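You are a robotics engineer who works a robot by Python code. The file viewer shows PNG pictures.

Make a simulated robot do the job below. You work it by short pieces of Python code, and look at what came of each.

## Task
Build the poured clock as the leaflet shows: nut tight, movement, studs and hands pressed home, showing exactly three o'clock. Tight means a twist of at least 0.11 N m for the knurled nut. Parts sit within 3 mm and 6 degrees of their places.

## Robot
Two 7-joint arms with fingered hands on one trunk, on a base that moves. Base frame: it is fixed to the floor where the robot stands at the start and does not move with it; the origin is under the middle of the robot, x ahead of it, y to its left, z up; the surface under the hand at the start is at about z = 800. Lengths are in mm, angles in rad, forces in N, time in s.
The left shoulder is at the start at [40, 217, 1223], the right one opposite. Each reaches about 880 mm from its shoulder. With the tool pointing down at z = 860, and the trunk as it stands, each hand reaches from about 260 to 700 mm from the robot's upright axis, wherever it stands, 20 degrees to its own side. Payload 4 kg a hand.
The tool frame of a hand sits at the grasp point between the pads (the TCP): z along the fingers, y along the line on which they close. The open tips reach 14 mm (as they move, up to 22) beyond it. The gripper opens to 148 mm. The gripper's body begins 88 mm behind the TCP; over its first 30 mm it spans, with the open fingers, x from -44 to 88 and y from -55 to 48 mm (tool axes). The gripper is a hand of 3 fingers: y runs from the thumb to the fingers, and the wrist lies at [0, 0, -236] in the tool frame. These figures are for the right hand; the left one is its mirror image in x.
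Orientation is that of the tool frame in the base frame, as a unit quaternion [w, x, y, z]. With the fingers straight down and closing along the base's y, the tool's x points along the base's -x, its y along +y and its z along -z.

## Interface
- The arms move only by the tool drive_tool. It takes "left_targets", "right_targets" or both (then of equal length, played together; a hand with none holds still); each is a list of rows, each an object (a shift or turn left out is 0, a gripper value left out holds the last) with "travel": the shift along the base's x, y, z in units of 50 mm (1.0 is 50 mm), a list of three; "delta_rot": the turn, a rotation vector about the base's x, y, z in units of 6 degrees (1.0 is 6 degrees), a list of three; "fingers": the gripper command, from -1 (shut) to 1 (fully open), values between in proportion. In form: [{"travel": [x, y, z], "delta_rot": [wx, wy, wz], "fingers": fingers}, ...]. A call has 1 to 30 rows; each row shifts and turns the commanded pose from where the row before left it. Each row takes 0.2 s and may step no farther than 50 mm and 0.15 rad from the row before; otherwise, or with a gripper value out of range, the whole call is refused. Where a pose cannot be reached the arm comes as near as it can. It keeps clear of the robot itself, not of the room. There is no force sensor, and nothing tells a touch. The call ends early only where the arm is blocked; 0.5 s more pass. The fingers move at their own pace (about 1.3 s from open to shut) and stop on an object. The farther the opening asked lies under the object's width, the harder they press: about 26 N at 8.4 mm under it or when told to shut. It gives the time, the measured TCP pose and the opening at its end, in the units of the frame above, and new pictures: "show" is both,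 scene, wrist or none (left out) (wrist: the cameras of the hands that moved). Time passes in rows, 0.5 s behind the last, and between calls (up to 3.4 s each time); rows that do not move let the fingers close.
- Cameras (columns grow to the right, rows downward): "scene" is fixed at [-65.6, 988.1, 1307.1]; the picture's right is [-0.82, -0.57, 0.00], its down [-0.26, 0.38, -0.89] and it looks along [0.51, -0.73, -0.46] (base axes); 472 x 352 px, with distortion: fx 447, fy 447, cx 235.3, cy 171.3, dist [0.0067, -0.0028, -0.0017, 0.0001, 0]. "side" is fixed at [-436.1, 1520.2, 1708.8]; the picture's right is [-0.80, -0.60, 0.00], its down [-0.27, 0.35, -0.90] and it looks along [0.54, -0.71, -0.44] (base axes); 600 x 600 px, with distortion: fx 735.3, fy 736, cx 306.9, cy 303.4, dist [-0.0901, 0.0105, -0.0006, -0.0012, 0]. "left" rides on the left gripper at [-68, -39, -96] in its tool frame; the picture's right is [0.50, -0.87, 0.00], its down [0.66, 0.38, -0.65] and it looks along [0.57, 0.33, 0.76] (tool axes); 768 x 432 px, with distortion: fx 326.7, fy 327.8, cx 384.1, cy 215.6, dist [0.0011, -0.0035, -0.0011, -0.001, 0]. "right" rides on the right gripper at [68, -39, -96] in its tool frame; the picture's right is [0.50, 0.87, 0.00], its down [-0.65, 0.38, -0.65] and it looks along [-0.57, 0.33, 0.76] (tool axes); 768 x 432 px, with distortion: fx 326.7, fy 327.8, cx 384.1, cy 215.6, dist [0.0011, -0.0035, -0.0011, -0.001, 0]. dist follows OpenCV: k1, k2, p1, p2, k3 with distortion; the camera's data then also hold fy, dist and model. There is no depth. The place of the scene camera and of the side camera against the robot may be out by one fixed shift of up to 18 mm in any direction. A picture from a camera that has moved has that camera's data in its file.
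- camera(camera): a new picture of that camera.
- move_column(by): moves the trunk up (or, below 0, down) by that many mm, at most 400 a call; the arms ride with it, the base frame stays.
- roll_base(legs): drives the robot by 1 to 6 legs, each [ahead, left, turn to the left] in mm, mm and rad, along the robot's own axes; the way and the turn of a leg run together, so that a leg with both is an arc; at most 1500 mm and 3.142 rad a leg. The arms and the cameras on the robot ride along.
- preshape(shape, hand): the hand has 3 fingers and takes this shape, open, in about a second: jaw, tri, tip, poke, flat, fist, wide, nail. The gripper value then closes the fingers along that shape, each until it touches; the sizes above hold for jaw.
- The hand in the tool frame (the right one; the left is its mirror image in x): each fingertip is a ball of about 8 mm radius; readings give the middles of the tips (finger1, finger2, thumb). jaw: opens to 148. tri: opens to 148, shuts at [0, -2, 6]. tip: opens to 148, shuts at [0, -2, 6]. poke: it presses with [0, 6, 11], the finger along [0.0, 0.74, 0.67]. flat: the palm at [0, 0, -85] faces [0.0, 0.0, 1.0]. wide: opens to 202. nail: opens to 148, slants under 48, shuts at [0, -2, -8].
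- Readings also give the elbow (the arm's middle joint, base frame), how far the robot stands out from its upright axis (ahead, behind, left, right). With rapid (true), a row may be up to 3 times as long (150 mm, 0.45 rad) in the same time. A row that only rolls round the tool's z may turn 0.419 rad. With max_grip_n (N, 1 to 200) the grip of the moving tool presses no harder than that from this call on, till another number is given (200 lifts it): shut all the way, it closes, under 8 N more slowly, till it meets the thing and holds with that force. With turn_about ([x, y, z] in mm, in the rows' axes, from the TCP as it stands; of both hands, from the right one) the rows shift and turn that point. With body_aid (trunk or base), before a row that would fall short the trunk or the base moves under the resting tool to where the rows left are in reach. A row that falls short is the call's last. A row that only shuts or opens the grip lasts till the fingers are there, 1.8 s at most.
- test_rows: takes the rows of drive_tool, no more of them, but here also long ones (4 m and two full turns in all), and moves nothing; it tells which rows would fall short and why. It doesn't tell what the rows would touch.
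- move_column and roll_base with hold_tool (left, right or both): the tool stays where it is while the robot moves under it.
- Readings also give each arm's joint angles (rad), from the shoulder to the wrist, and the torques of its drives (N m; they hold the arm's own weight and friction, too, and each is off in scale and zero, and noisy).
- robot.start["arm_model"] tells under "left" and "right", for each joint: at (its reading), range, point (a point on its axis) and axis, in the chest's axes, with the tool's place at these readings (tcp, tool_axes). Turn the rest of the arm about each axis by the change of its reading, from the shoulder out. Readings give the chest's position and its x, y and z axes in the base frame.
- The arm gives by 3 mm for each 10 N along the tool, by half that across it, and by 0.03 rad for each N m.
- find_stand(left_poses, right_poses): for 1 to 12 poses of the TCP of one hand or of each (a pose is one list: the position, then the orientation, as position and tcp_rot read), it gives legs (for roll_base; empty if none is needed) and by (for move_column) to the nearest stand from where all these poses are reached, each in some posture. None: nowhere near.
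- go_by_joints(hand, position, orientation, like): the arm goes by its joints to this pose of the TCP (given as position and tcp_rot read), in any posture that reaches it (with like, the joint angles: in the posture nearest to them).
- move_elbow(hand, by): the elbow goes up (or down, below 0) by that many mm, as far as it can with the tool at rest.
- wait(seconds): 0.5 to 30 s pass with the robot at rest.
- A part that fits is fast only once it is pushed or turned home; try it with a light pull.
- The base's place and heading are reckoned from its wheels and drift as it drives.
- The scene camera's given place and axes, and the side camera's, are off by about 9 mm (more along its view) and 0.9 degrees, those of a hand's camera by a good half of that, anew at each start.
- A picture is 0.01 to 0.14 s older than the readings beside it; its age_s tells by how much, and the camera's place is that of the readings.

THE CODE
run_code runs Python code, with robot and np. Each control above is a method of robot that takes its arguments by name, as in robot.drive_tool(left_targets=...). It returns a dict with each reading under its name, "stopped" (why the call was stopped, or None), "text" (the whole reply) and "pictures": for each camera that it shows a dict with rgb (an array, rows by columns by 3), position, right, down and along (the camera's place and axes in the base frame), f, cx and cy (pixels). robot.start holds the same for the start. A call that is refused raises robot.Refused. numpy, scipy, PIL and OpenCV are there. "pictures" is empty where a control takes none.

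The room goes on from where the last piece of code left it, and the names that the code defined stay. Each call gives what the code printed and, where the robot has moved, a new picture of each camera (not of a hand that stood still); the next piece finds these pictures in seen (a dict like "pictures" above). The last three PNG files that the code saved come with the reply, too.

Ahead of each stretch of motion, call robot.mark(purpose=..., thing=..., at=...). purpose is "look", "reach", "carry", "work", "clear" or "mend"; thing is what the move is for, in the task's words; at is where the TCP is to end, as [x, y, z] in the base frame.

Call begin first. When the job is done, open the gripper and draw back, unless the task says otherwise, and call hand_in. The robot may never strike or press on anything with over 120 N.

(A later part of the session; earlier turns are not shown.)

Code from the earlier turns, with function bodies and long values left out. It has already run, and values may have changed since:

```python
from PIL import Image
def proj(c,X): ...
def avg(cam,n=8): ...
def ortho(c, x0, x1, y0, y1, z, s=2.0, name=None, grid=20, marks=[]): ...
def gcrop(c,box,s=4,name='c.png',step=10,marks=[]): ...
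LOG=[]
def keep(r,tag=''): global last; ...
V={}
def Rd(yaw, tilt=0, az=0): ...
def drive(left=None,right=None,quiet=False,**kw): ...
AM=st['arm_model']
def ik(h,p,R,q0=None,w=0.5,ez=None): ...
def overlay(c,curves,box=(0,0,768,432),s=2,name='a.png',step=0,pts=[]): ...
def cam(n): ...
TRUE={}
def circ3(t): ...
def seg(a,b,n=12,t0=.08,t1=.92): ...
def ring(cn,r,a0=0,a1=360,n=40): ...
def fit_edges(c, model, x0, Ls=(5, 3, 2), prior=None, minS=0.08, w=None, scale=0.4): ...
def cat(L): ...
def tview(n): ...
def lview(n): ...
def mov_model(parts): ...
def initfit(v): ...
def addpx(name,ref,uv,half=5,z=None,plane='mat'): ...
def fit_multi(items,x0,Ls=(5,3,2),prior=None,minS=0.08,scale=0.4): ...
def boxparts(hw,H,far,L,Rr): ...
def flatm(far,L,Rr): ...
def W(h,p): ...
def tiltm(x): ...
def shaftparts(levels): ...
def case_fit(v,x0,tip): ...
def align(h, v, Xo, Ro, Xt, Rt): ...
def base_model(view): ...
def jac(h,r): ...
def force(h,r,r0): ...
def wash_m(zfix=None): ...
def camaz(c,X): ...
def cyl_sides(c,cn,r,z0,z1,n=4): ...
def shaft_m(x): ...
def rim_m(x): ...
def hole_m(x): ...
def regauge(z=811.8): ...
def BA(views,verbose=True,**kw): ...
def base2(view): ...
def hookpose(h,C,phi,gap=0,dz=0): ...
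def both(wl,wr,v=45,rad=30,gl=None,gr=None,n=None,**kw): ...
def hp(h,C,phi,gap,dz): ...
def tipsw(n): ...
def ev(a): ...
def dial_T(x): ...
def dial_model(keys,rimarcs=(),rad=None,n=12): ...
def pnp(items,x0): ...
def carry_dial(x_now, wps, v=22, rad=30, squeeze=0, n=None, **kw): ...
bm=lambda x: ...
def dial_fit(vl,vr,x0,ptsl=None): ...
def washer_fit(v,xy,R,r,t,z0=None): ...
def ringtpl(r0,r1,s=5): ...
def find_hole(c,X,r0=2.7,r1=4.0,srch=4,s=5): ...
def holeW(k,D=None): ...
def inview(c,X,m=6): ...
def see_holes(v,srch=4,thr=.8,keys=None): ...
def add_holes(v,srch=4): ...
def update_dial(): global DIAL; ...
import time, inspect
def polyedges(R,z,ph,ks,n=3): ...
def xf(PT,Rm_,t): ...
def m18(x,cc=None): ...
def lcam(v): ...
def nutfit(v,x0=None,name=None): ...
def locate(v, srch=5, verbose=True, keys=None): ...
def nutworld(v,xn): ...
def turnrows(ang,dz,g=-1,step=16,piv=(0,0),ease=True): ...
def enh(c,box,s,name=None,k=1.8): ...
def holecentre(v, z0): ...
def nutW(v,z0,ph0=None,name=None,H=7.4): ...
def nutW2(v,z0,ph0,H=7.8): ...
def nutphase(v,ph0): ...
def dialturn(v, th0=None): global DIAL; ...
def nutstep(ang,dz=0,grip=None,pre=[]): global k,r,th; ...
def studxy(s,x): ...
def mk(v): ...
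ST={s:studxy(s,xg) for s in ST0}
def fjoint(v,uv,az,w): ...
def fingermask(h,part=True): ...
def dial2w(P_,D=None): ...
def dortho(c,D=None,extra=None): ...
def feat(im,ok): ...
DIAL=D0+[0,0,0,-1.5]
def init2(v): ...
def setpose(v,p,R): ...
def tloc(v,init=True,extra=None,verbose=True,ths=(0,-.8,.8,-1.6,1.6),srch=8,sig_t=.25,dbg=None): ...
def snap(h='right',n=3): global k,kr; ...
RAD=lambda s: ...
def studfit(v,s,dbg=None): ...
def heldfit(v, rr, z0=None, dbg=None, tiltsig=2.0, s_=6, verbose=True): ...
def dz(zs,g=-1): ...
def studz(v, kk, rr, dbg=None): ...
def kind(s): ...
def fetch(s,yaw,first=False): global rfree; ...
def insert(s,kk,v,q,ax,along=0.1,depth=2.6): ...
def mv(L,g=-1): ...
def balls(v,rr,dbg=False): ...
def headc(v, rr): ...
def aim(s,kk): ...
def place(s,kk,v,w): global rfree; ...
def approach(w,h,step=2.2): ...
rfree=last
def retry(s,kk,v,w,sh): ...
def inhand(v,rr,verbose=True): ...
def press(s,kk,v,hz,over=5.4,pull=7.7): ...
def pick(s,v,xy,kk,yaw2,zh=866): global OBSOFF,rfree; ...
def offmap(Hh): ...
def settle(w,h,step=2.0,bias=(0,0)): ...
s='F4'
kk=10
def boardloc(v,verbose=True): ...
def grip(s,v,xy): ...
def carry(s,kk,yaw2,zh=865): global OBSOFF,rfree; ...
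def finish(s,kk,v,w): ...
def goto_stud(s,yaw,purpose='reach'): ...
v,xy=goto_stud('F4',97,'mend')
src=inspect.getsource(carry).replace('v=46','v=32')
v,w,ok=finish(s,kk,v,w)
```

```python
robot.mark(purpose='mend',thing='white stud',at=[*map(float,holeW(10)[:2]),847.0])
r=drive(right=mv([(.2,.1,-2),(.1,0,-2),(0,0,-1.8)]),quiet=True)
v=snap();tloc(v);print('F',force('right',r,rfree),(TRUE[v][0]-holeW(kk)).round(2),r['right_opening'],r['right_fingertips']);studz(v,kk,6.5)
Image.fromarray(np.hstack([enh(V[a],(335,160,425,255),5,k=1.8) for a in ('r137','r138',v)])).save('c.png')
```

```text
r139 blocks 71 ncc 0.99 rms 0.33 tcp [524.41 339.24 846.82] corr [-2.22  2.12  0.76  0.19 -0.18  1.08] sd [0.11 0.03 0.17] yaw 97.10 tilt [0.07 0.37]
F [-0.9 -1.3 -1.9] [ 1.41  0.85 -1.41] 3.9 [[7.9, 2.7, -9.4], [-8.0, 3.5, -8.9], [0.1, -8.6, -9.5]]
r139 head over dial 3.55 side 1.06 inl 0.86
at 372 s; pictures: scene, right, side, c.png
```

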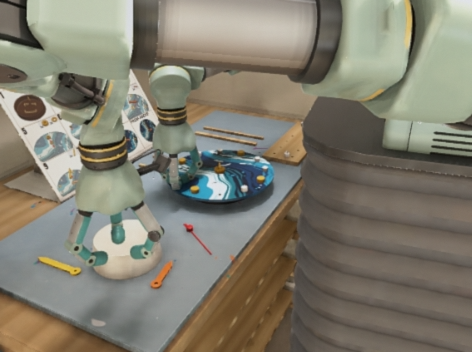

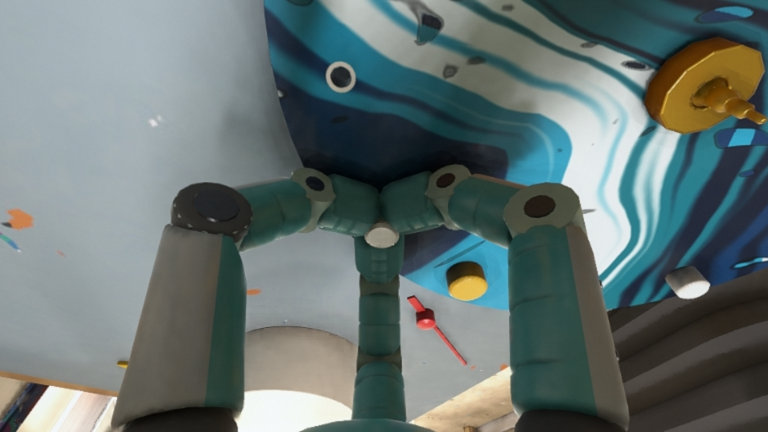

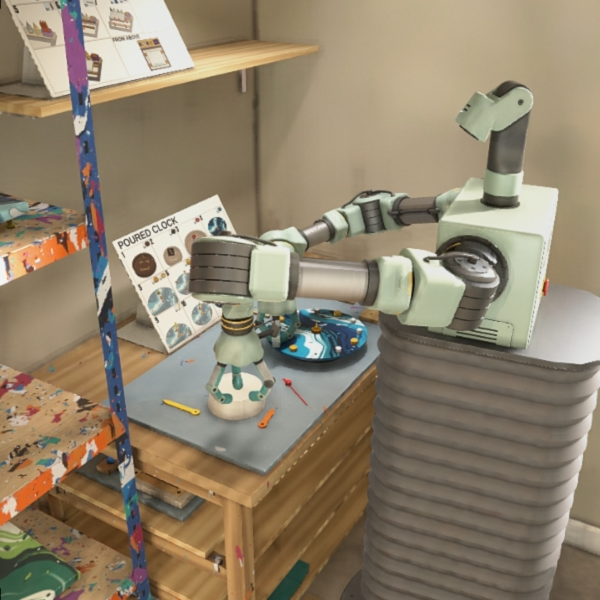

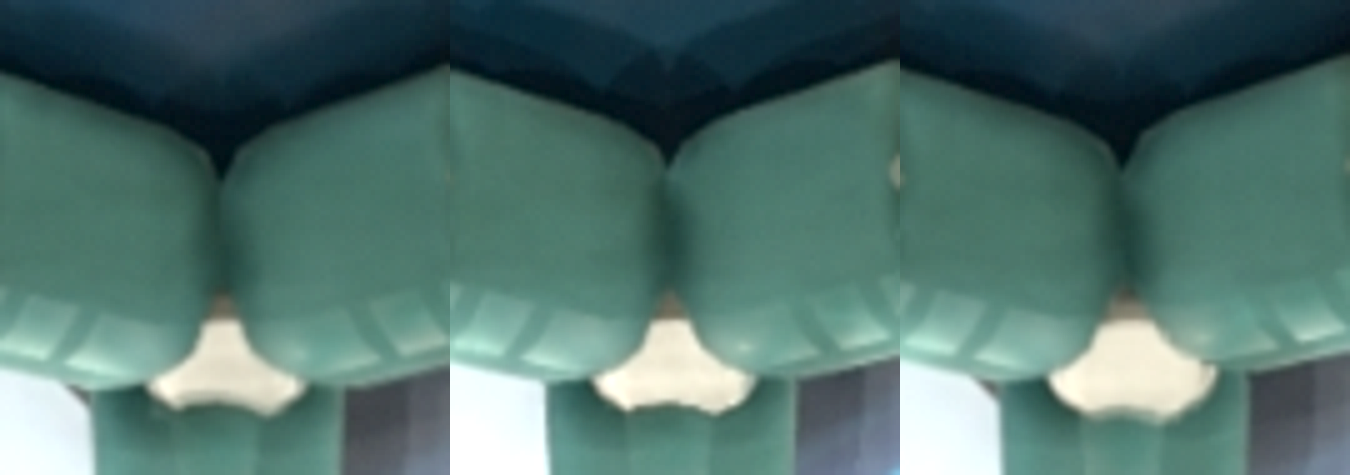

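```python
r=drive(right=mv([(-.45,-.25,.8),(-.4,-.25,0),(0,0,-1.0),(0,0,-1.0)]),quiet=True)
v=snap();tloc(v);print('F',force('right',r,rfree),(TRUE[v][0]-holeW(kk)).round(2),r['right_opening'],r['right_fingertips']);studz(v,kk,6.5)
c=cam(v);Hh=holeW(kk)
c2=dict(c);c2['rgb']=np.clip(255*(c['rgb']/255.*1.5)**.8,0,255).astype(np.uint8)
overlay(c2,[proj(c,ring(Hh+[0,0,12.5],6)[0]),proj(c,ring(Hh+[0,0,15],6)[0])],(345,190,415,260),10,'c.png')
```

```text
r140 blocks 66 ncc 0.99 rms 0.41 tcp [522.15 338.83 846.47] corr [-3.16  2.03  0.34  0.31 -0.25  0.97] sd [0.11 0.03 0.19] yaw 97.03 tilt [0.05 0.41]
F [ 0.1 -0.3 -2.5] [-0.84  0.44 -1.76] 0.0 [[2.3, 3.7, -9.4], [-5.7, 2.0, -10.3], [0.1, -5.1, -9.7]]
r140 head over dial 0.46 side 1.42 inl 0.79
at 378 s; pictures: scene, right, side, c.png
```

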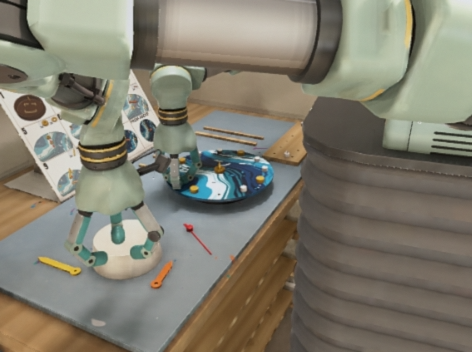

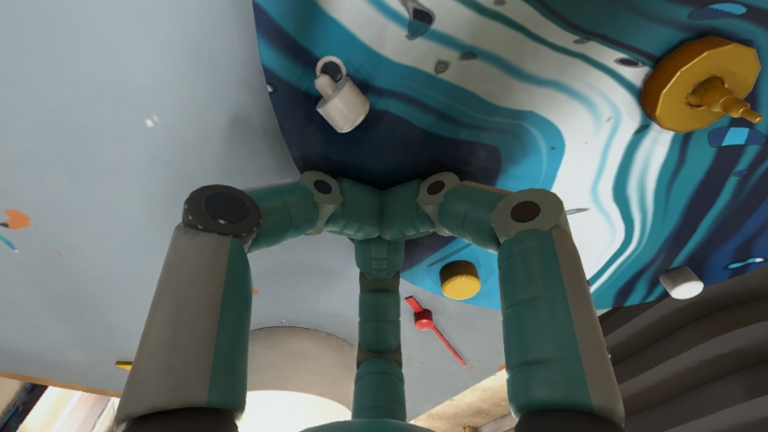

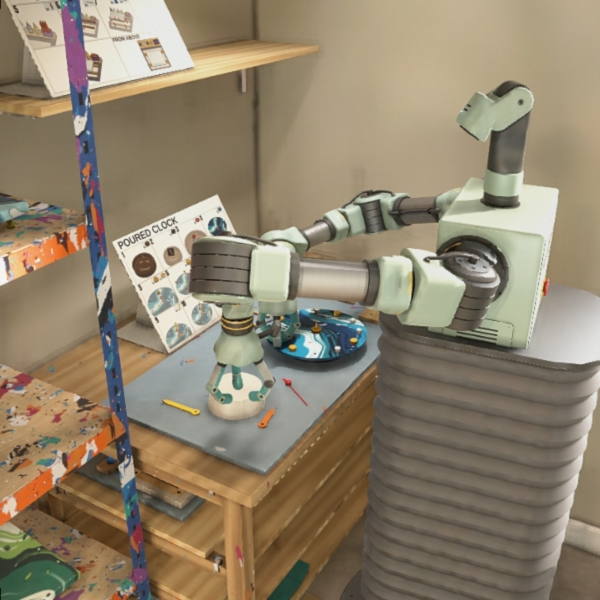

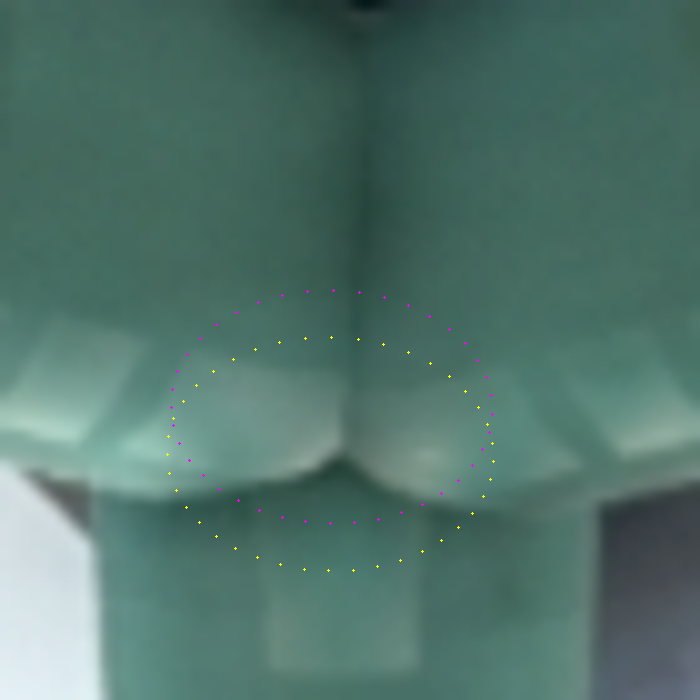

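```python
print(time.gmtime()[3:5])
v=snap(n=8);tloc(v);vl=v
c=cam(v);gcrop(c,(295,45,385,145),9,'a.png',10)
P=holeW(11);ortho(c,P[0]-35,P[0]+20,P[1]-20,P[1]+35,DIAL[2]+6.5,14,'b.png',10,marks=[P])
print(P,[(a,LOG_r[1]['right_opening']) for a,LOG_r in zip(range(30),LOG) if LOG_r[1].get('right_shape')!='nail'][:30])
for a in V:
    if a[0]=='r' and int(a[1:])<16: print(a,V[a]['tips'].tolist())
```

```text
(11, 54)
r141 blocks 66 ncc 0.99 rms 0.41 tcp [522.15 338.83 846.47] corr [-3.16  2.03  0.34  0.31 -0.25  0.98] sd [0.11 0.03 0.19] yaw 97.03 tilt [0.05 0.41]
[565.50836488 304.52545654 848.232704  ] [(0, 147.9), (1, 147.9), (2, 61.0), (3, 29.8), (4, 34.5), (5, 34.5), (6, 58.7), (7, 47.2), (8, 7.6), (9, 8.4), (10, 8.0), (11, 8.0), (12, 9.1), (13, 8.6), (14, 30.5), (15, 30.1)]
r0 [[72.0, 40.8, 6.3], [-71.1, 40.7, 5.3], [0.9, -82.2, 6.5]]
r1 [[72.0, 40.8, 6.3], [-71.1, 40.7, 5.3], [0.9, -82.2, 6.5]]
r2 [[72.0, 40.8, 6.3], [-71.1, 40.7, 5.3], [0.9, -82.2, 6.5]]
r3 [[29.8, 16.8, 3.8], [-28.9, 16.7, 3.8], [-0.3, -37.5, 5.4]]
r4 [[4.8, 1.5, -3.9], [-6.7, 4.2, -2.4], [0.0, -9.7, -2.7]]
r5 [[21.8, 12.9, 6.3], [-22.2, 13.2, 5.5], [-0.6, -25.2, 6.4]]
r6 [[21.8, 12.9, 6.3], [-22.2, 13.2, 5.5], [-0.6, -25.2, 6.4]]
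r7 [[33.8, 18.6, 6.5], [-33.6, 19.3, 5.8], [0.9, -37.0, 5.9]]
r8 [[29.1, 18.0, 6.5], [-23.9, 12.5, 6.0], [-0.2, -33.0, 6.2]]
r9 [[7.4, 4.8, 4.8], [-3.9, 1.8, 4.1], [-0.3, -13.1, 4.6]]
r10 [[7.2, 3.7, 5.8], [-3.9, 1.8, 4.1], [-0.3, -13.1, 4.6]]
r11 [[7.2, 3.7, 5.8], [-3.9, 1.8, 4.1], [-0.3, -13.1, 4.6]]
r12 [[7.2, 3.7, 5.8], [-3.9, 1.8, 4.1], [-0.3, -13.1, 4.6]]
r13 [[6.4, 5.2, 3.6], [-3.9, 1.8, 4.1], [0.7, -12.3, 3.9]]
r14 [[6.7, 3.8, 5.1], [-3.9, 1.8, 4.1], [-0.7, -12.8, 4.8]]
r15 [[70.6, 40.5, 6.3], [-70.6, 40.6, 7.5], [0.6, -80.7, 6.1]]
at 378 s; pictures: a.png, b.png
```

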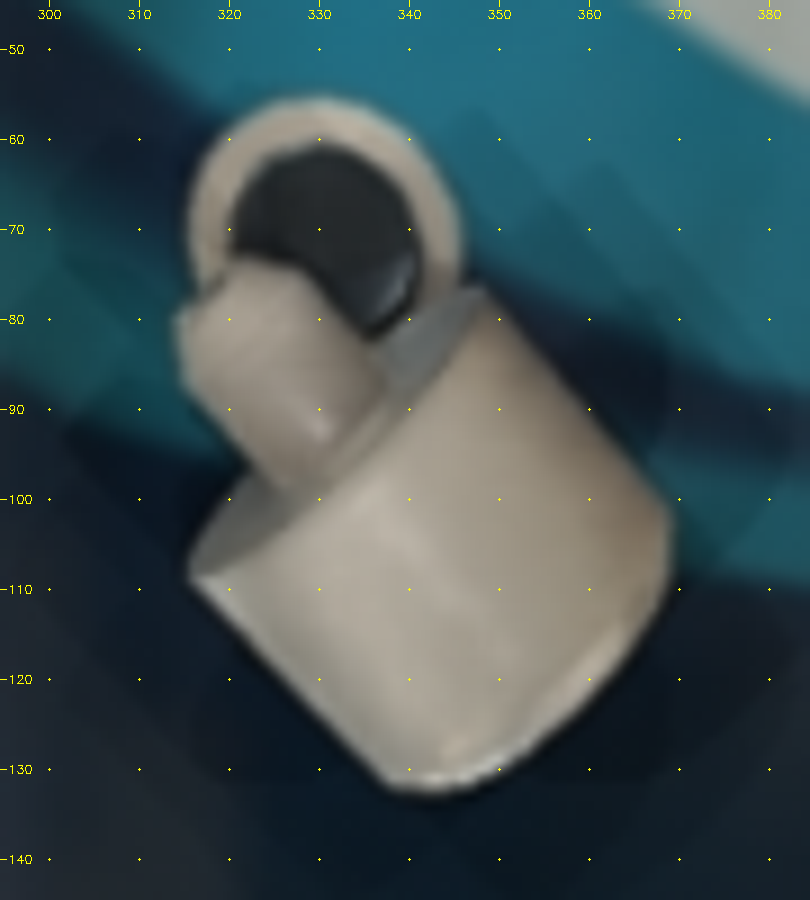

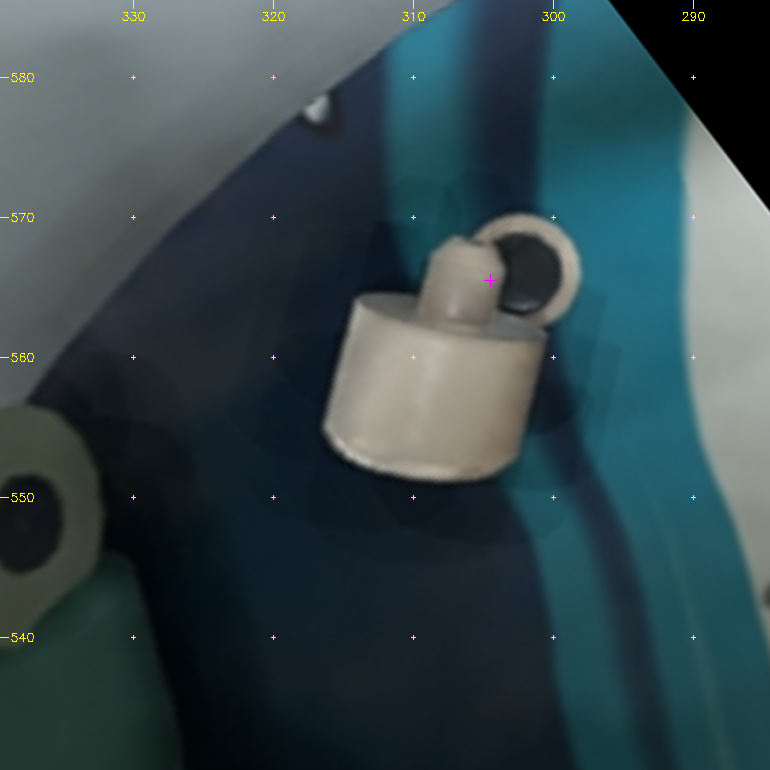

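```python
Image.fromarray(V['r141']['rgb'].astype(np.uint8)).resize((1536,864),Image.LANCZOS).save('a.png')
```

```text
at 378 s; pictures: a.png
```

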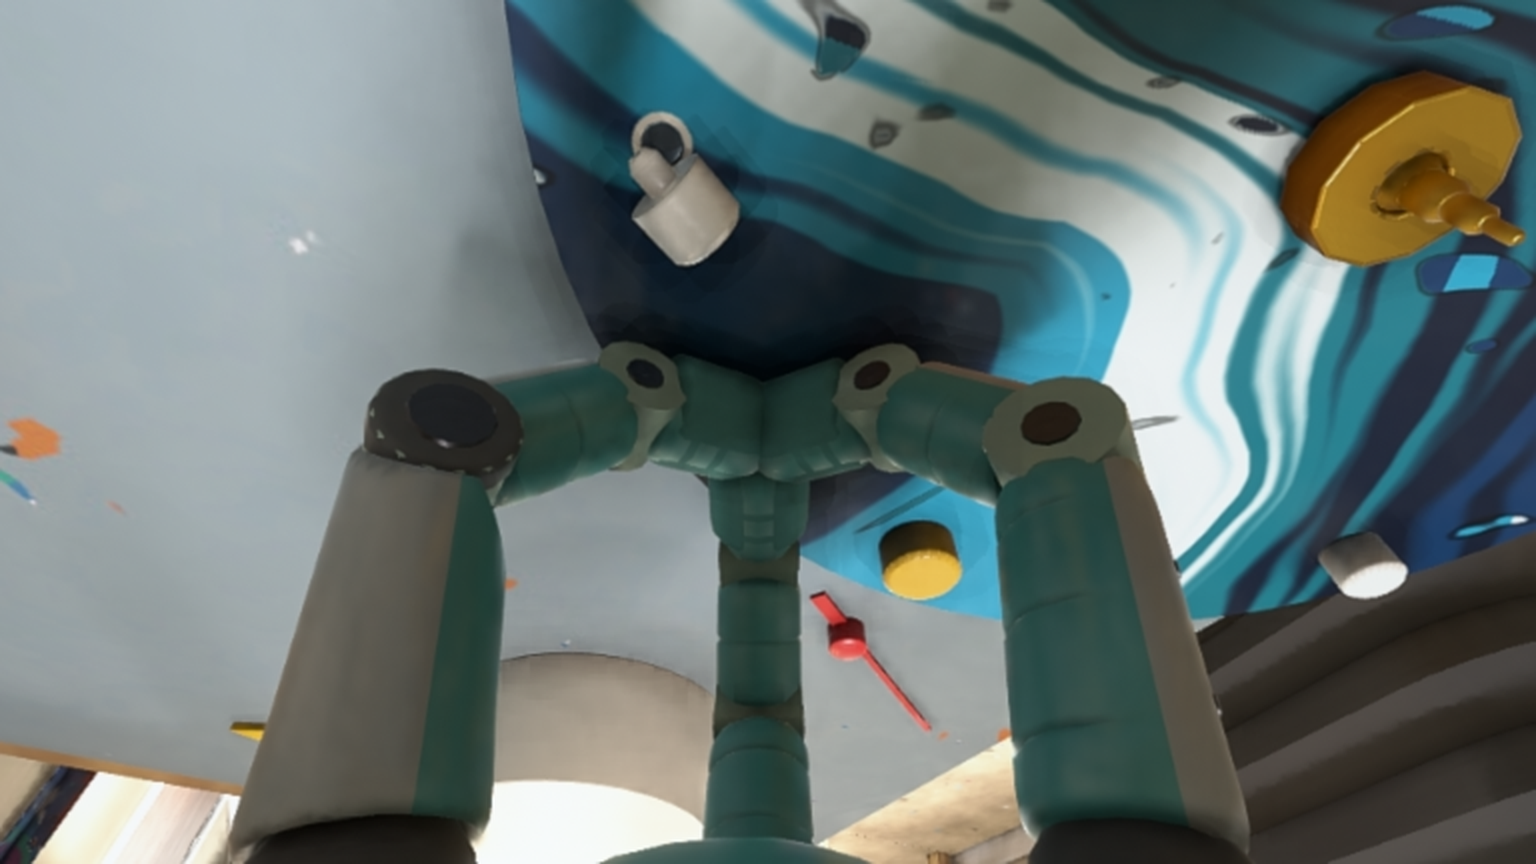

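```python
sc=avg('scene',4); sd_=avg('side',4)
Image.fromarray(sc['rgb']).resize((1416,1056),Image.LANCZOS).save('a.png')
Image.fromarray(sd_['rgb']).resize((1200,1200),Image.LANCZOS).save('b.png')
```

```text
at 378 s; pictures: a.png, b.png
```

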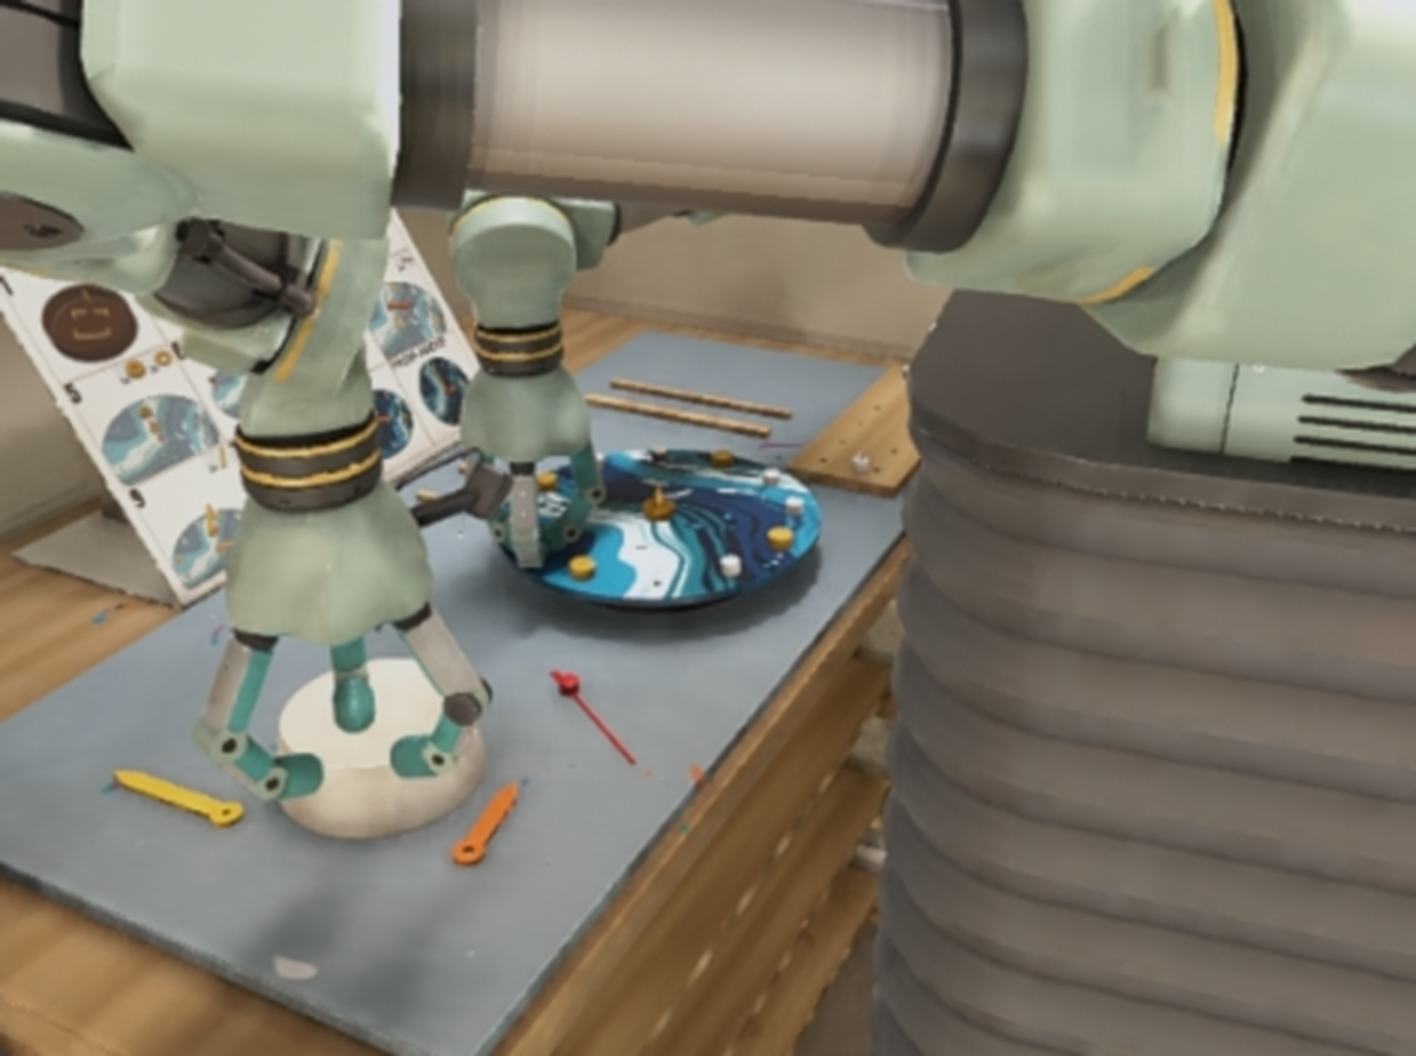

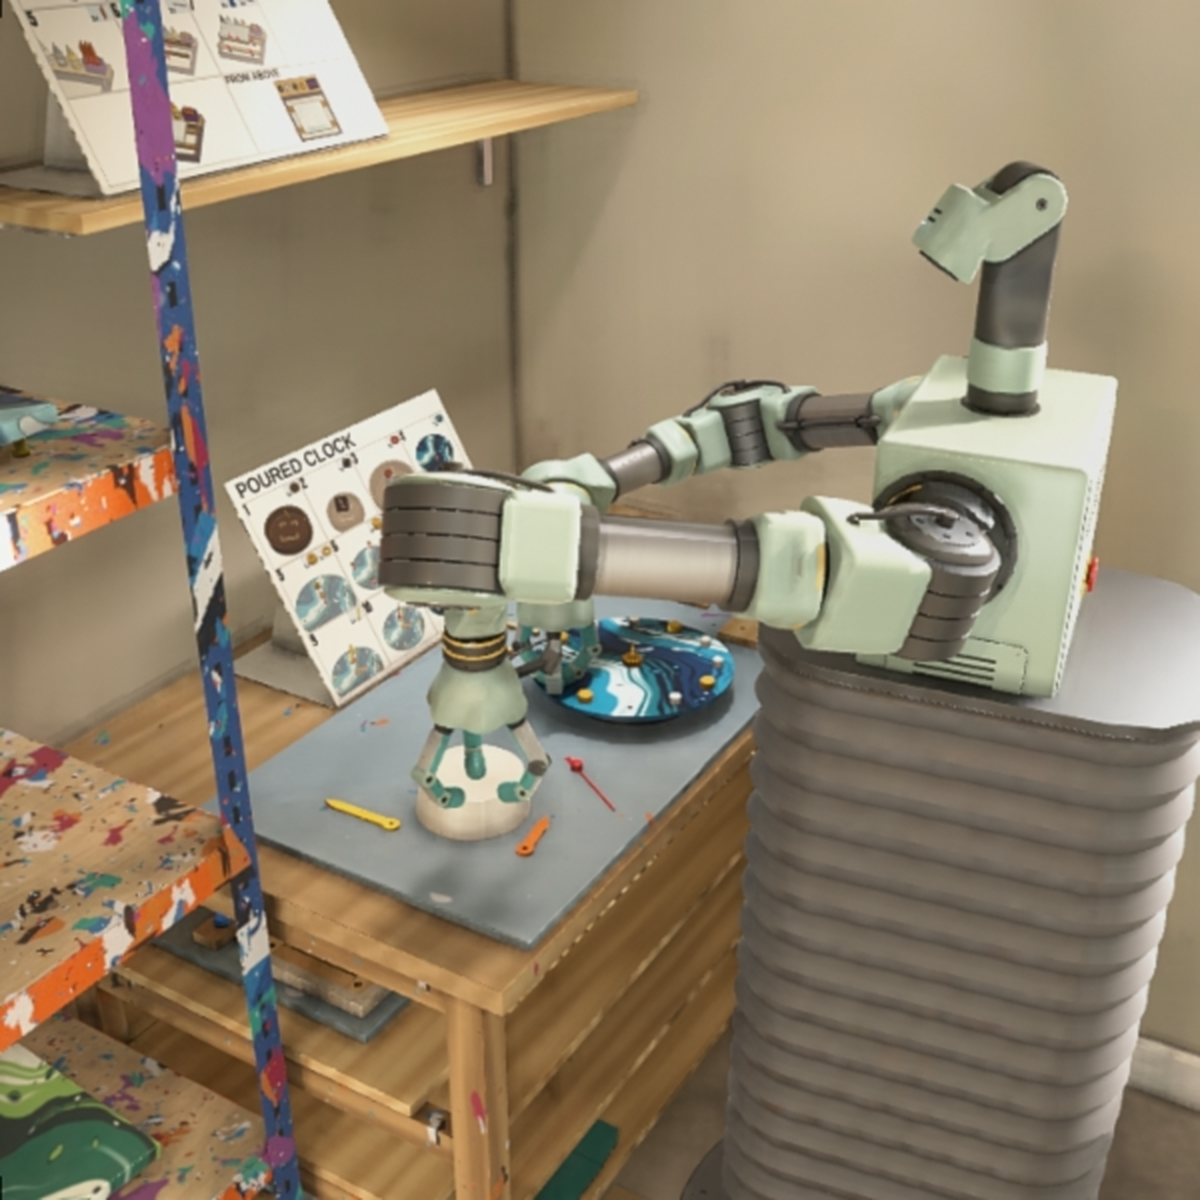

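```python
seen_=set()
for i,(t,r) in enumerate(LOG):
    for h in ('right','left'):
        tp=np.array(r[h+'_fingertips']);key=(h,round(r[h+'_opening']/2),round(tp[:,2].mean()))
        if key in seen_: continue
        seen_.add(key)
        if tp[:,2].mean()>0: print(i,t,h,r['t'],r[h+'_opening'],tp.tolist())
print([ (n,V[n]['tips'][2].round(1).tolist()) for n in V if 'tips' in V[n] and V[n]['tips'][:,2].mean()>0])
print(last['text'])
```

```text
0 roll right 1.9 147.9 [[72.0, 40.8, 6.3], [-71.1, 40.7, 5.3], [0.9, -82.2, 6.5]]
0 roll left 1.9 147.9 [[-70.7, 41.7, 5.6], [71.5, 41.4, 6.5], [-0.4, -81.0, 5.8]]
2 drive right 7.4 61.0 [[29.8, 16.8, 3.8], [-28.9, 16.7, 3.8], [-0.3, -37.5, 5.4]]
4 drive right 10.6 34.5 [[21.8, 12.9, 6.3], [-22.2, 13.2, 5.5], [-0.6, -25.2, 6.4]]
6 drive right 18.5 58.7 [[33.8, 18.6, 6.5], [-33.6, 19.3, 5.8], [0.9, -37.0, 5.9]]
7 drive right 19.4 47.2 [[29.1, 18.0, 6.5], [-23.9, 12.5, 6.0], [-0.2, -33.0, 6.2]]
8 drive right 23.8 7.6 [[7.4, 4.8, 4.8], [-3.9, 1.8, 4.1], [-0.3, -13.1, 4.6]]
9 drive right 28.8 8.4 [[7.2, 3.7, 5.8], [-3.9, 1.8, 4.1], [-0.3, -13.1, 4.6]]
12 drive right 33.0 9.1 [[6.4, 5.2, 3.6], [-3.9, 1.8, 4.1], [0.7, -12.3, 3.9]]
14 drive right 36.2 30.5 [[19.7, 10.9, 6.5], [-19.0, 11.2, 4.9], [-0.9, -23.2, 5.9]]
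16  right 40.8 139.1 [[70.6, 40.5, 6.3], [-70.6, 40.6, 7.5], [0.6, -80.7, 6.1]]
29 drive right 63.3 97.0 [[48.9, 28.5, 6.3], [-47.9, 29.0, 5.9], [-0.4, -56.4, 6.2]]
29 drive left 63.3 96.0 [[-48.2, 27.7, 5.4], [48.8, 26.9, 5.7], [-0.7, -56.4, 6.1]]
31 drive right 67.5 97.2 [[48.9, 28.5, 6.3], [-47.9, 29.0, 5.9], [-0.4, -56.4, 6.2]]
32 drive right 68.5 97.6 [[48.9, 28.5, 6.3], [-47.9, 29.0, 5.9], [0.1, -56.2, 7.4]]
32 drive left 68.5 97.6 [[-48.2, 27.7, 5.4], [48.7, 29.5, 6.0], [-0.7, -56.4, 6.1]]
[('l0', [-0.4, -81.0, 5.8]), ('r0', [0.9, -82.2, 6.5]), ('r1', [0.9, -82.2, 6.5]), ('l1', [-0.4, -81.0, 5.8]), ('r2', [0.9, -82.2, 6.5]), ('r3', [-0.3, -37.5, 5.4]), ('r5', [-0.6, -25.2, 6.4]), ('r6', [-0.6, -25.2, 6.4]), ('r7', [0.9, -37.0, 5.9]), ('r8', [-0.2, -33.0, 6.2]), ('r9', [-0.3, -13.1, 4.6]), ('r10', [-0.3, -13.1, 4.6]), ('r11', [-0.3, -13.1, 4.6]), ('r12', [-0.3, -13.1, 4.6]), ('r13', [0.7, -12.3, 3.9]), ('r14', [-0.7, -12.8, 4.8]), ('r15', [0.6, -80.7, 6.1]), ('r26', [-0.4, -56.4, 6.2]), ('l2', [-0.7, -56.4, 6.1]), ('r27', [-0.4, -56.4, 6.2]), ('l3', [-0.7, -56.4, 6.1]), ('r28', [-0.4, -56.4, 6.2]), ('l4', [-0.7, -56.4, 6.1]), ('r29', [0.0, -55.5, 5.9]), ('l5', [-0.7, -56.4, 6.1]), ('r30', [0.0, -55.5, 5.9]), ('l6', [-0.7, -56.4, 6.1]), ('r31', [0.0, -55.5, 5.9]), ('l7', [-0.7, -56.4, 6.1]), ('r32', [0.0, -55.5, 5.9]), ('l8', [-0.7, -56.4, 6.1]), ('r33', [0.5, -54.7, 6.9]), ('l9', [-0.7, -56.4, 6.1])]
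t: 378.1
left_position: [369.3, 640.5, 915.4]
left_tcp_rot: [0.001, 0.58, 0.814, 0.002]
left_opening: 37.5
left_shape: nail
left_fingertips: [[-22.8, 14.1, -8.1], [23.3, 12.7, -8.8], [-0.3, -27.1, -8.0]]
left_joint angles: [1.822, 0.634, -2.199, 1.983, -1.908, 1.234, -2.136]
left_joint torques: [16.33, -1.34, 6.19, -0.19, 0.07, -0.04, -0.02]
left_elbow: [215.2, 836.8, 1285.8]
right_position: [525.5, 336.2, 846.1]
right_tcp_rot: [0.001, 0.743, -0.669, -0.002]
right_opening: 0.0
right_shape: nail
right_fingertips: [[2.3, 3.7, -9.4], [-5.7, 2.0, -10.3], [0.1, -5.1, -9.7]]
right_joint angles: [1.237, 0.527, -1.524, 1.592, -2.405, 1.759, 0.696]
right_joint torques: [16.17, 0.46, 5.99, 0.45, -0.06, -0.17, 0.23]
right_elbow: [435.8, 80.4, 1121.5]
right joints allow a turn about the tool's z of: [2.618, -4.014]
trunk travel left (down, up): [-395.0, 111.0]
robot x, y, heading: [-6.4, 346.3, 0.273]
stands out: [570.0, 276.0, 484.0, 447.0]
chest position: [-5.0, 340.2, 1227.2]
chest axes: [[0.9637, 0.2671, 0.0013], [-0.2671, 0.9637, 0.005], [0.0001, -0.0052, 1.0]]
at 378 s; pictures: none, as the robot has not moved
```

```python
def ench(c,g=1.5,gm=.8):
    c2=dict(c);c2['rgb']=np.clip(255*(c['rgb']/255.*g)**gm,0,255).astype(np.uint8);return c2
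gcrop(ench(V['r5']),(180,100,600,432),3.5,'a.png',20);gcrop(ench(V['r14']),(180,100,600,432),3.5,'b.png',20)
for i in range(0,17): print(i,LOG[i][0],LOG[i][1]['t'],LOG[i][1]['right_shape'],LOG[i][1]['right_opening'],LOG[i][1]['right_position'],LOG[i][1]['right_fingertips'])
```

```text
0 roll 1.9 jaw 147.9 [393.0, 228.5, 1229.5] [[72.0, 40.8, 6.3], [-71.1, 40.7, 5.3], [0.9, -82.2, 6.5]]
1 drive 4.9 jaw 147.9 [658.2, 228.2, 1075.8] [[72.0, 40.8, 6.3], [-71.1, 40.7, 5.3], [0.9, -82.2, 6.5]]
2 drive 7.4 jaw 61.0 [713.3, -78.6, 904.7] [[29.8, 16.8, 3.8], [-28.9, 16.7, 3.8], [-0.3, -37.5, 5.4]]
3 drive 9.0 jaw 29.8 [707.9, -86.9, 838.4] [[4.8, 1.5, -3.9], [-6.7, 4.2, -2.4], [0.0, -9.7, -2.7]]
4 drive 10.6 jaw 34.5 [699.5, -79.3, 866.1] [[21.8, 12.9, 6.3], [-22.2, 13.2, 5.5], [-0.6, -25.2, 6.4]]
5  14.8 jaw 34.5 [699.4, -79.2, 866.3] [[21.8, 12.9, 6.3], [-22.2, 13.2, 5.5], [-0.6, -25.2, 6.4]]
6 drive 18.5 jaw 58.7 [682.6, -91.0, 845.9] [[33.8, 18.6, 6.5], [-33.6, 19.3, 5.8], [0.9, -37.0, 5.9]]
7 drive 19.4 jaw 47.2 [682.5, -91.1, 844.6] [[29.1, 18.0, 6.5], [-23.9, 12.5, 6.0], [-0.2, -33.0, 6.2]]
8 drive 23.8 jaw 7.6 [684.3, -92.2, 850.8] [[7.4, 4.8, 4.8], [-3.9, 1.8, 4.1], [-0.3, -13.1, 4.6]]
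9 drive 28.8 jaw 8.4 [480.9, 242.6, 893.1] [[7.2, 3.7, 5.8], [-3.9, 1.8, 4.1], [-0.3, -13.1, 4.6]]
10 drive 30.0 jaw 8.0 [480.0, 247.3, 869.6] [[7.2, 3.7, 5.8], [-3.9, 1.8, 4.1], [-0.3, -13.1, 4.6]]
11 drive 31.5 jaw 8.0 [478.3, 245.2, 857.9] [[7.2, 3.7, 5.8], [-3.9, 1.8, 4.1], [-0.3, -13.1, 4.6]]
12 drive 33.0 jaw 9.1 [478.8, 246.7, 853.5] [[6.4, 5.2, 3.6], [-3.9, 1.8, 4.1], [0.7, -12.3, 3.9]]
13 drive 34.4 jaw 8.6 [478.4, 246.2, 857.1] [[6.7, 3.8, 5.1], [-3.9, 1.8, 4.1], [-0.7, -12.8, 4.8]]
14 drive 36.2 jaw 30.5 [478.7, 245.8, 855.2] [[19.7, 10.9, 6.5], [-19.0, 11.2, 4.9], [-0.9, -23.2, 5.9]]
15 drive 39.9 jaw 30.1 [624.6, -111.0, 881.6] [[19.7, 10.9, 6.5], [-20.1, 12.0, 6.4], [-0.9, -23.2, 5.9]]
16  40.8 nail 139.1 [624.6, -111.1, 881.6] [[70.6, 40.5, 6.3], [-70.6, 40.6, 7.5], [0.6, -80.7, 6.1]]
at 378 s; pictures: a.png, b.png
```

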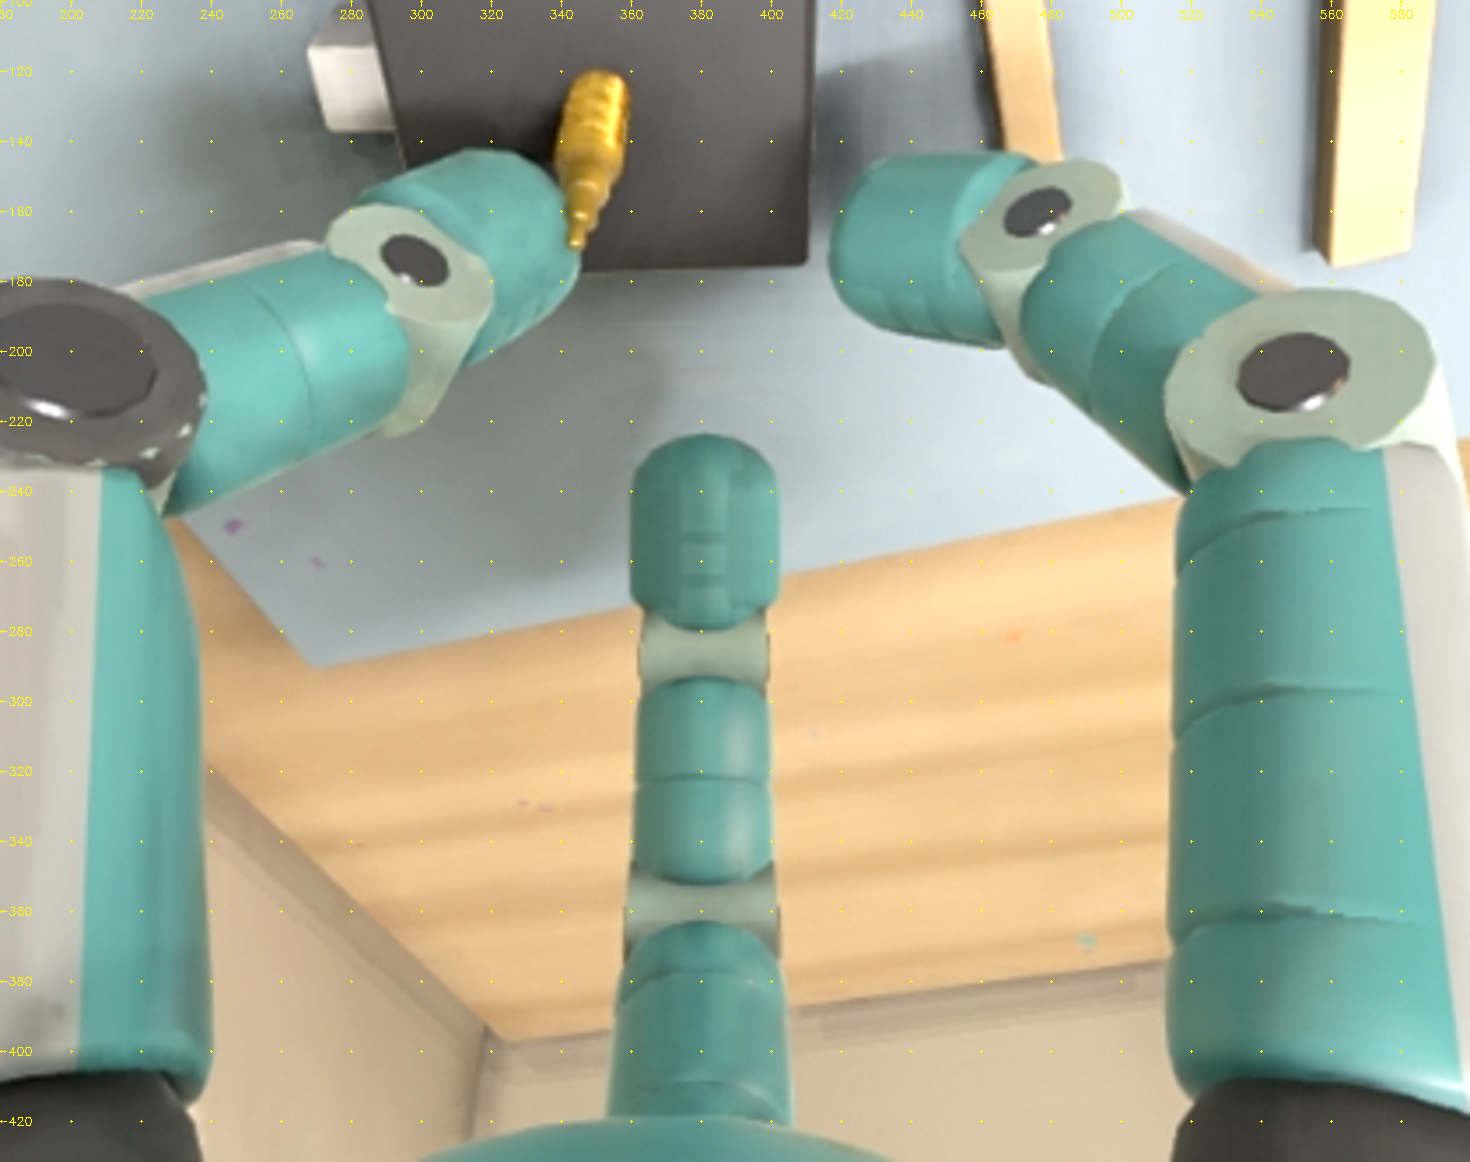

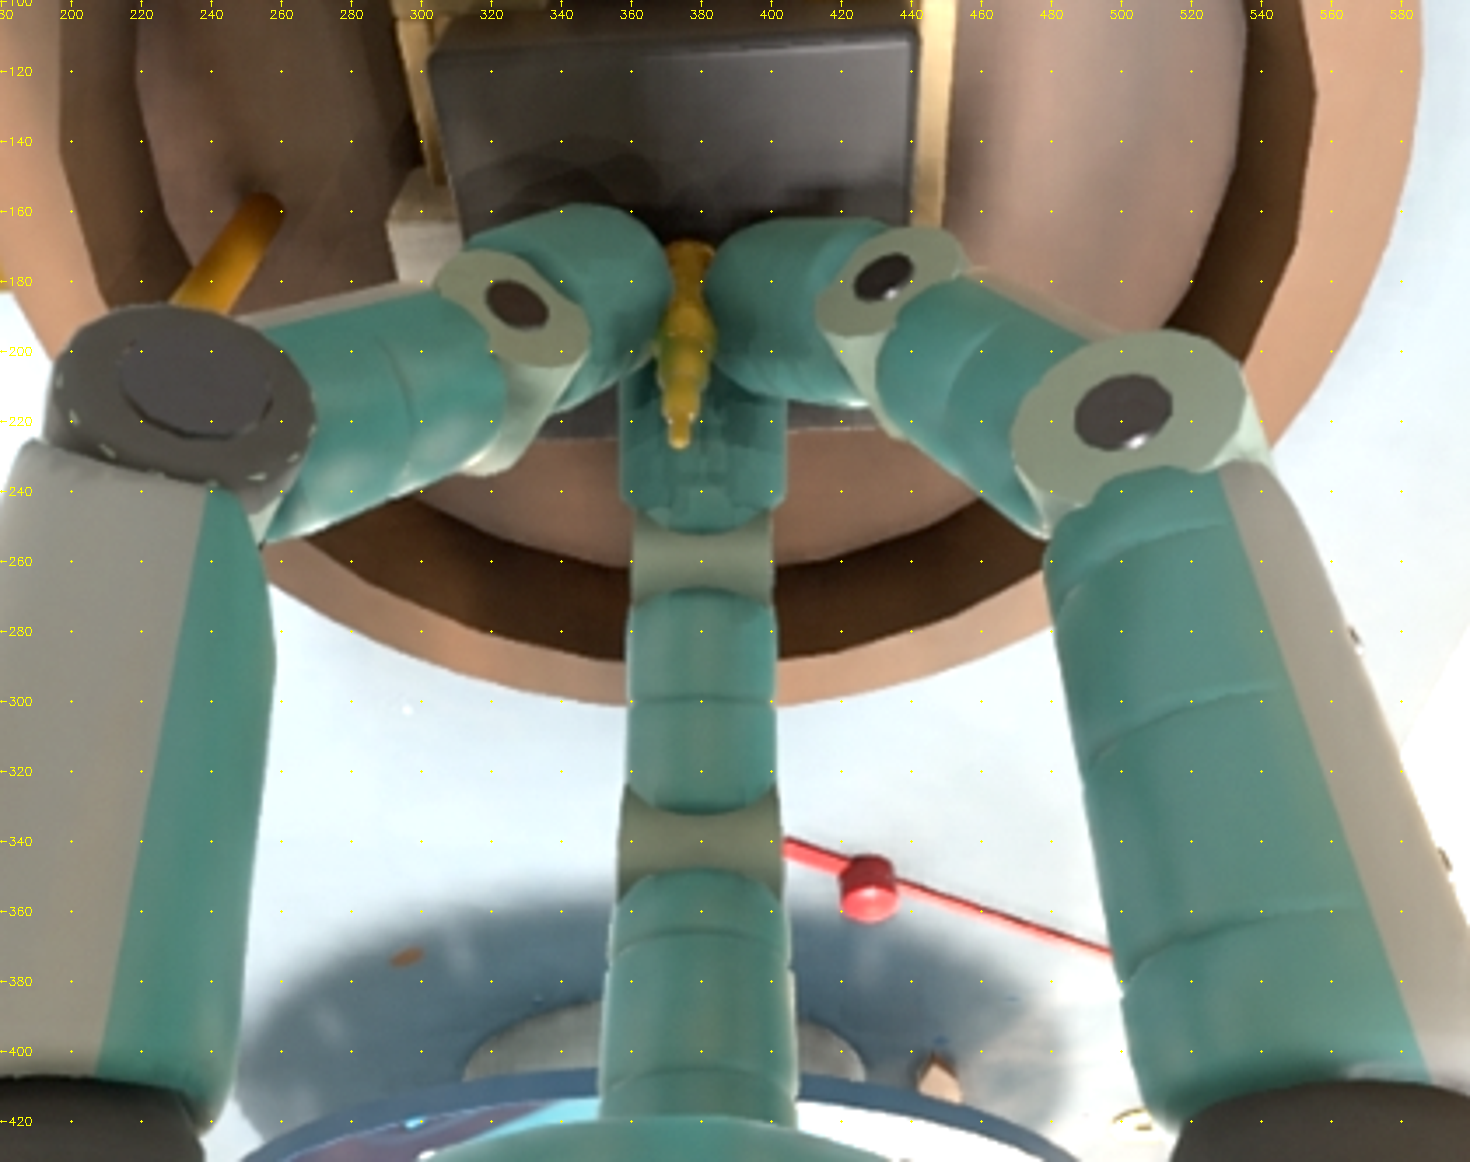

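```python
print('r5',fjoint('r5',(298,174),-90,9.5),fjoint('r5',(197,205),-90,11),fjoint('r5',(476,160),150,9.5),fjoint('r5',(549,206),150,11))
print('r14',fjoint('r14',(327,187),-90,9.5),fjoint('r14',(235,210),-90,11),fjoint('r14',(432,179),150,9.5),fjoint('r14',(500,217),150,11))
print(AM['right']['range'])
print(ST)
for yw in (90,210):
  for az in (0,-20,20,-40):
    q=np.array(last['right_joint angles'])
    # path: lift, go to the board turning to the yaw, then tilt
    for u in np.linspace(0,1,12):
        q,e,el=ik('right',np.array([548,310,890])*(1-u)+np.array([420,-14,850])*u,Rd((yw+az)*u+(1-u)*97),q)
    for t in np.linspace(0,64,9):
        q,e,el=ik('right',np.array([420,-14,835]),Rd(yw+az,t,az),q)
    print(yw,az,q.round(2),'err %.1f'%e,el.round())
```

```text
r5 (np.float64(35.4), np.float64(14.5)) (np.float64(54.5), np.float64(43.8)) (np.float64(42.0), np.float64(10.9)) (np.float64(53.5), np.float64(43.0))
r14 (np.float64(25.3), np.float64(14.5)) (np.float64(46.8), np.float64(40.9)) (np.float64(26.5), np.float64(10.5)) (np.float64(42.3), np.float64(40.6))
[[-1.15192, 2.96706], [-0.40143, 2.56563], [-2.56563, 2.56563], [0.03491, 2.51327], [-2.86234, 2.86234], [-2.86234, 2.86234], [-3.00197, 3.00197]]
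{'F1': array([451.9173706 ,  36.46354046]), 'F2': array([457.66922495,  -8.03923846]), 'F3': array([463.42107931, -52.54201738]), 'F4': array([469.17293366, -97.0447963 ]), 'F5': array([ 474.92478802, -141.54757522]), 'F6': array([ 480.67664237, -186.05035414]), 'N1': array([402.41645934,  30.06569208]), 'N2': array([408.1683137 , -14.43708684]), 'N3': array([413.92016805, -58.93986576]), 'N4': array([ 419.67202241, -103.44264468]), 'N5': array([ 425.42387676, -147.9454236 ]), 'N6': array([ 431.17573112, -192.44820252])}
90 0 [ 2.28  2.57 -2.57  2.25 -2.77  0.63  0.18] err 62.0 [ -57. -120. 1012.]
90 -20 [-0.15 -0.4   1.02  2.26 -2.86  0.99 -0.92] err 15.1 [ 23. 248. 883.]
90 20 [ 2.32  2.57 -2.57  2.06 -1.94  0.53 -0.74] err 21.9 [ -49. -117. 1004.]
90 -40 [ 1.55  0.52 -2.57  2.08 -2.86  2.12  2.28] err 143.1 [ 445.   66. 1194.]
210 0 [ 2.28  2.57 -2.57  2.25 -2.77  0.63 -1.92] err 62.0 [ -57. -120. 1012.]
210 -20 [-0.16 -0.4   1.01  2.26 -2.86  0.98 -3.  ] err 15.2 [ 20. 247. 883.]
210 20 [ 2.32  2.57 -2.57  2.06 -1.94  0.53 -2.83] err 21.9 [ -49. -117. 1004.]
210 -40 [ 1.55  0.52 -2.57  2.08 -2.86  2.12  0.19] err 143.1 [ 445.   66. 1194.]
at 378 s; pictures: none, as the robot has not moved
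```

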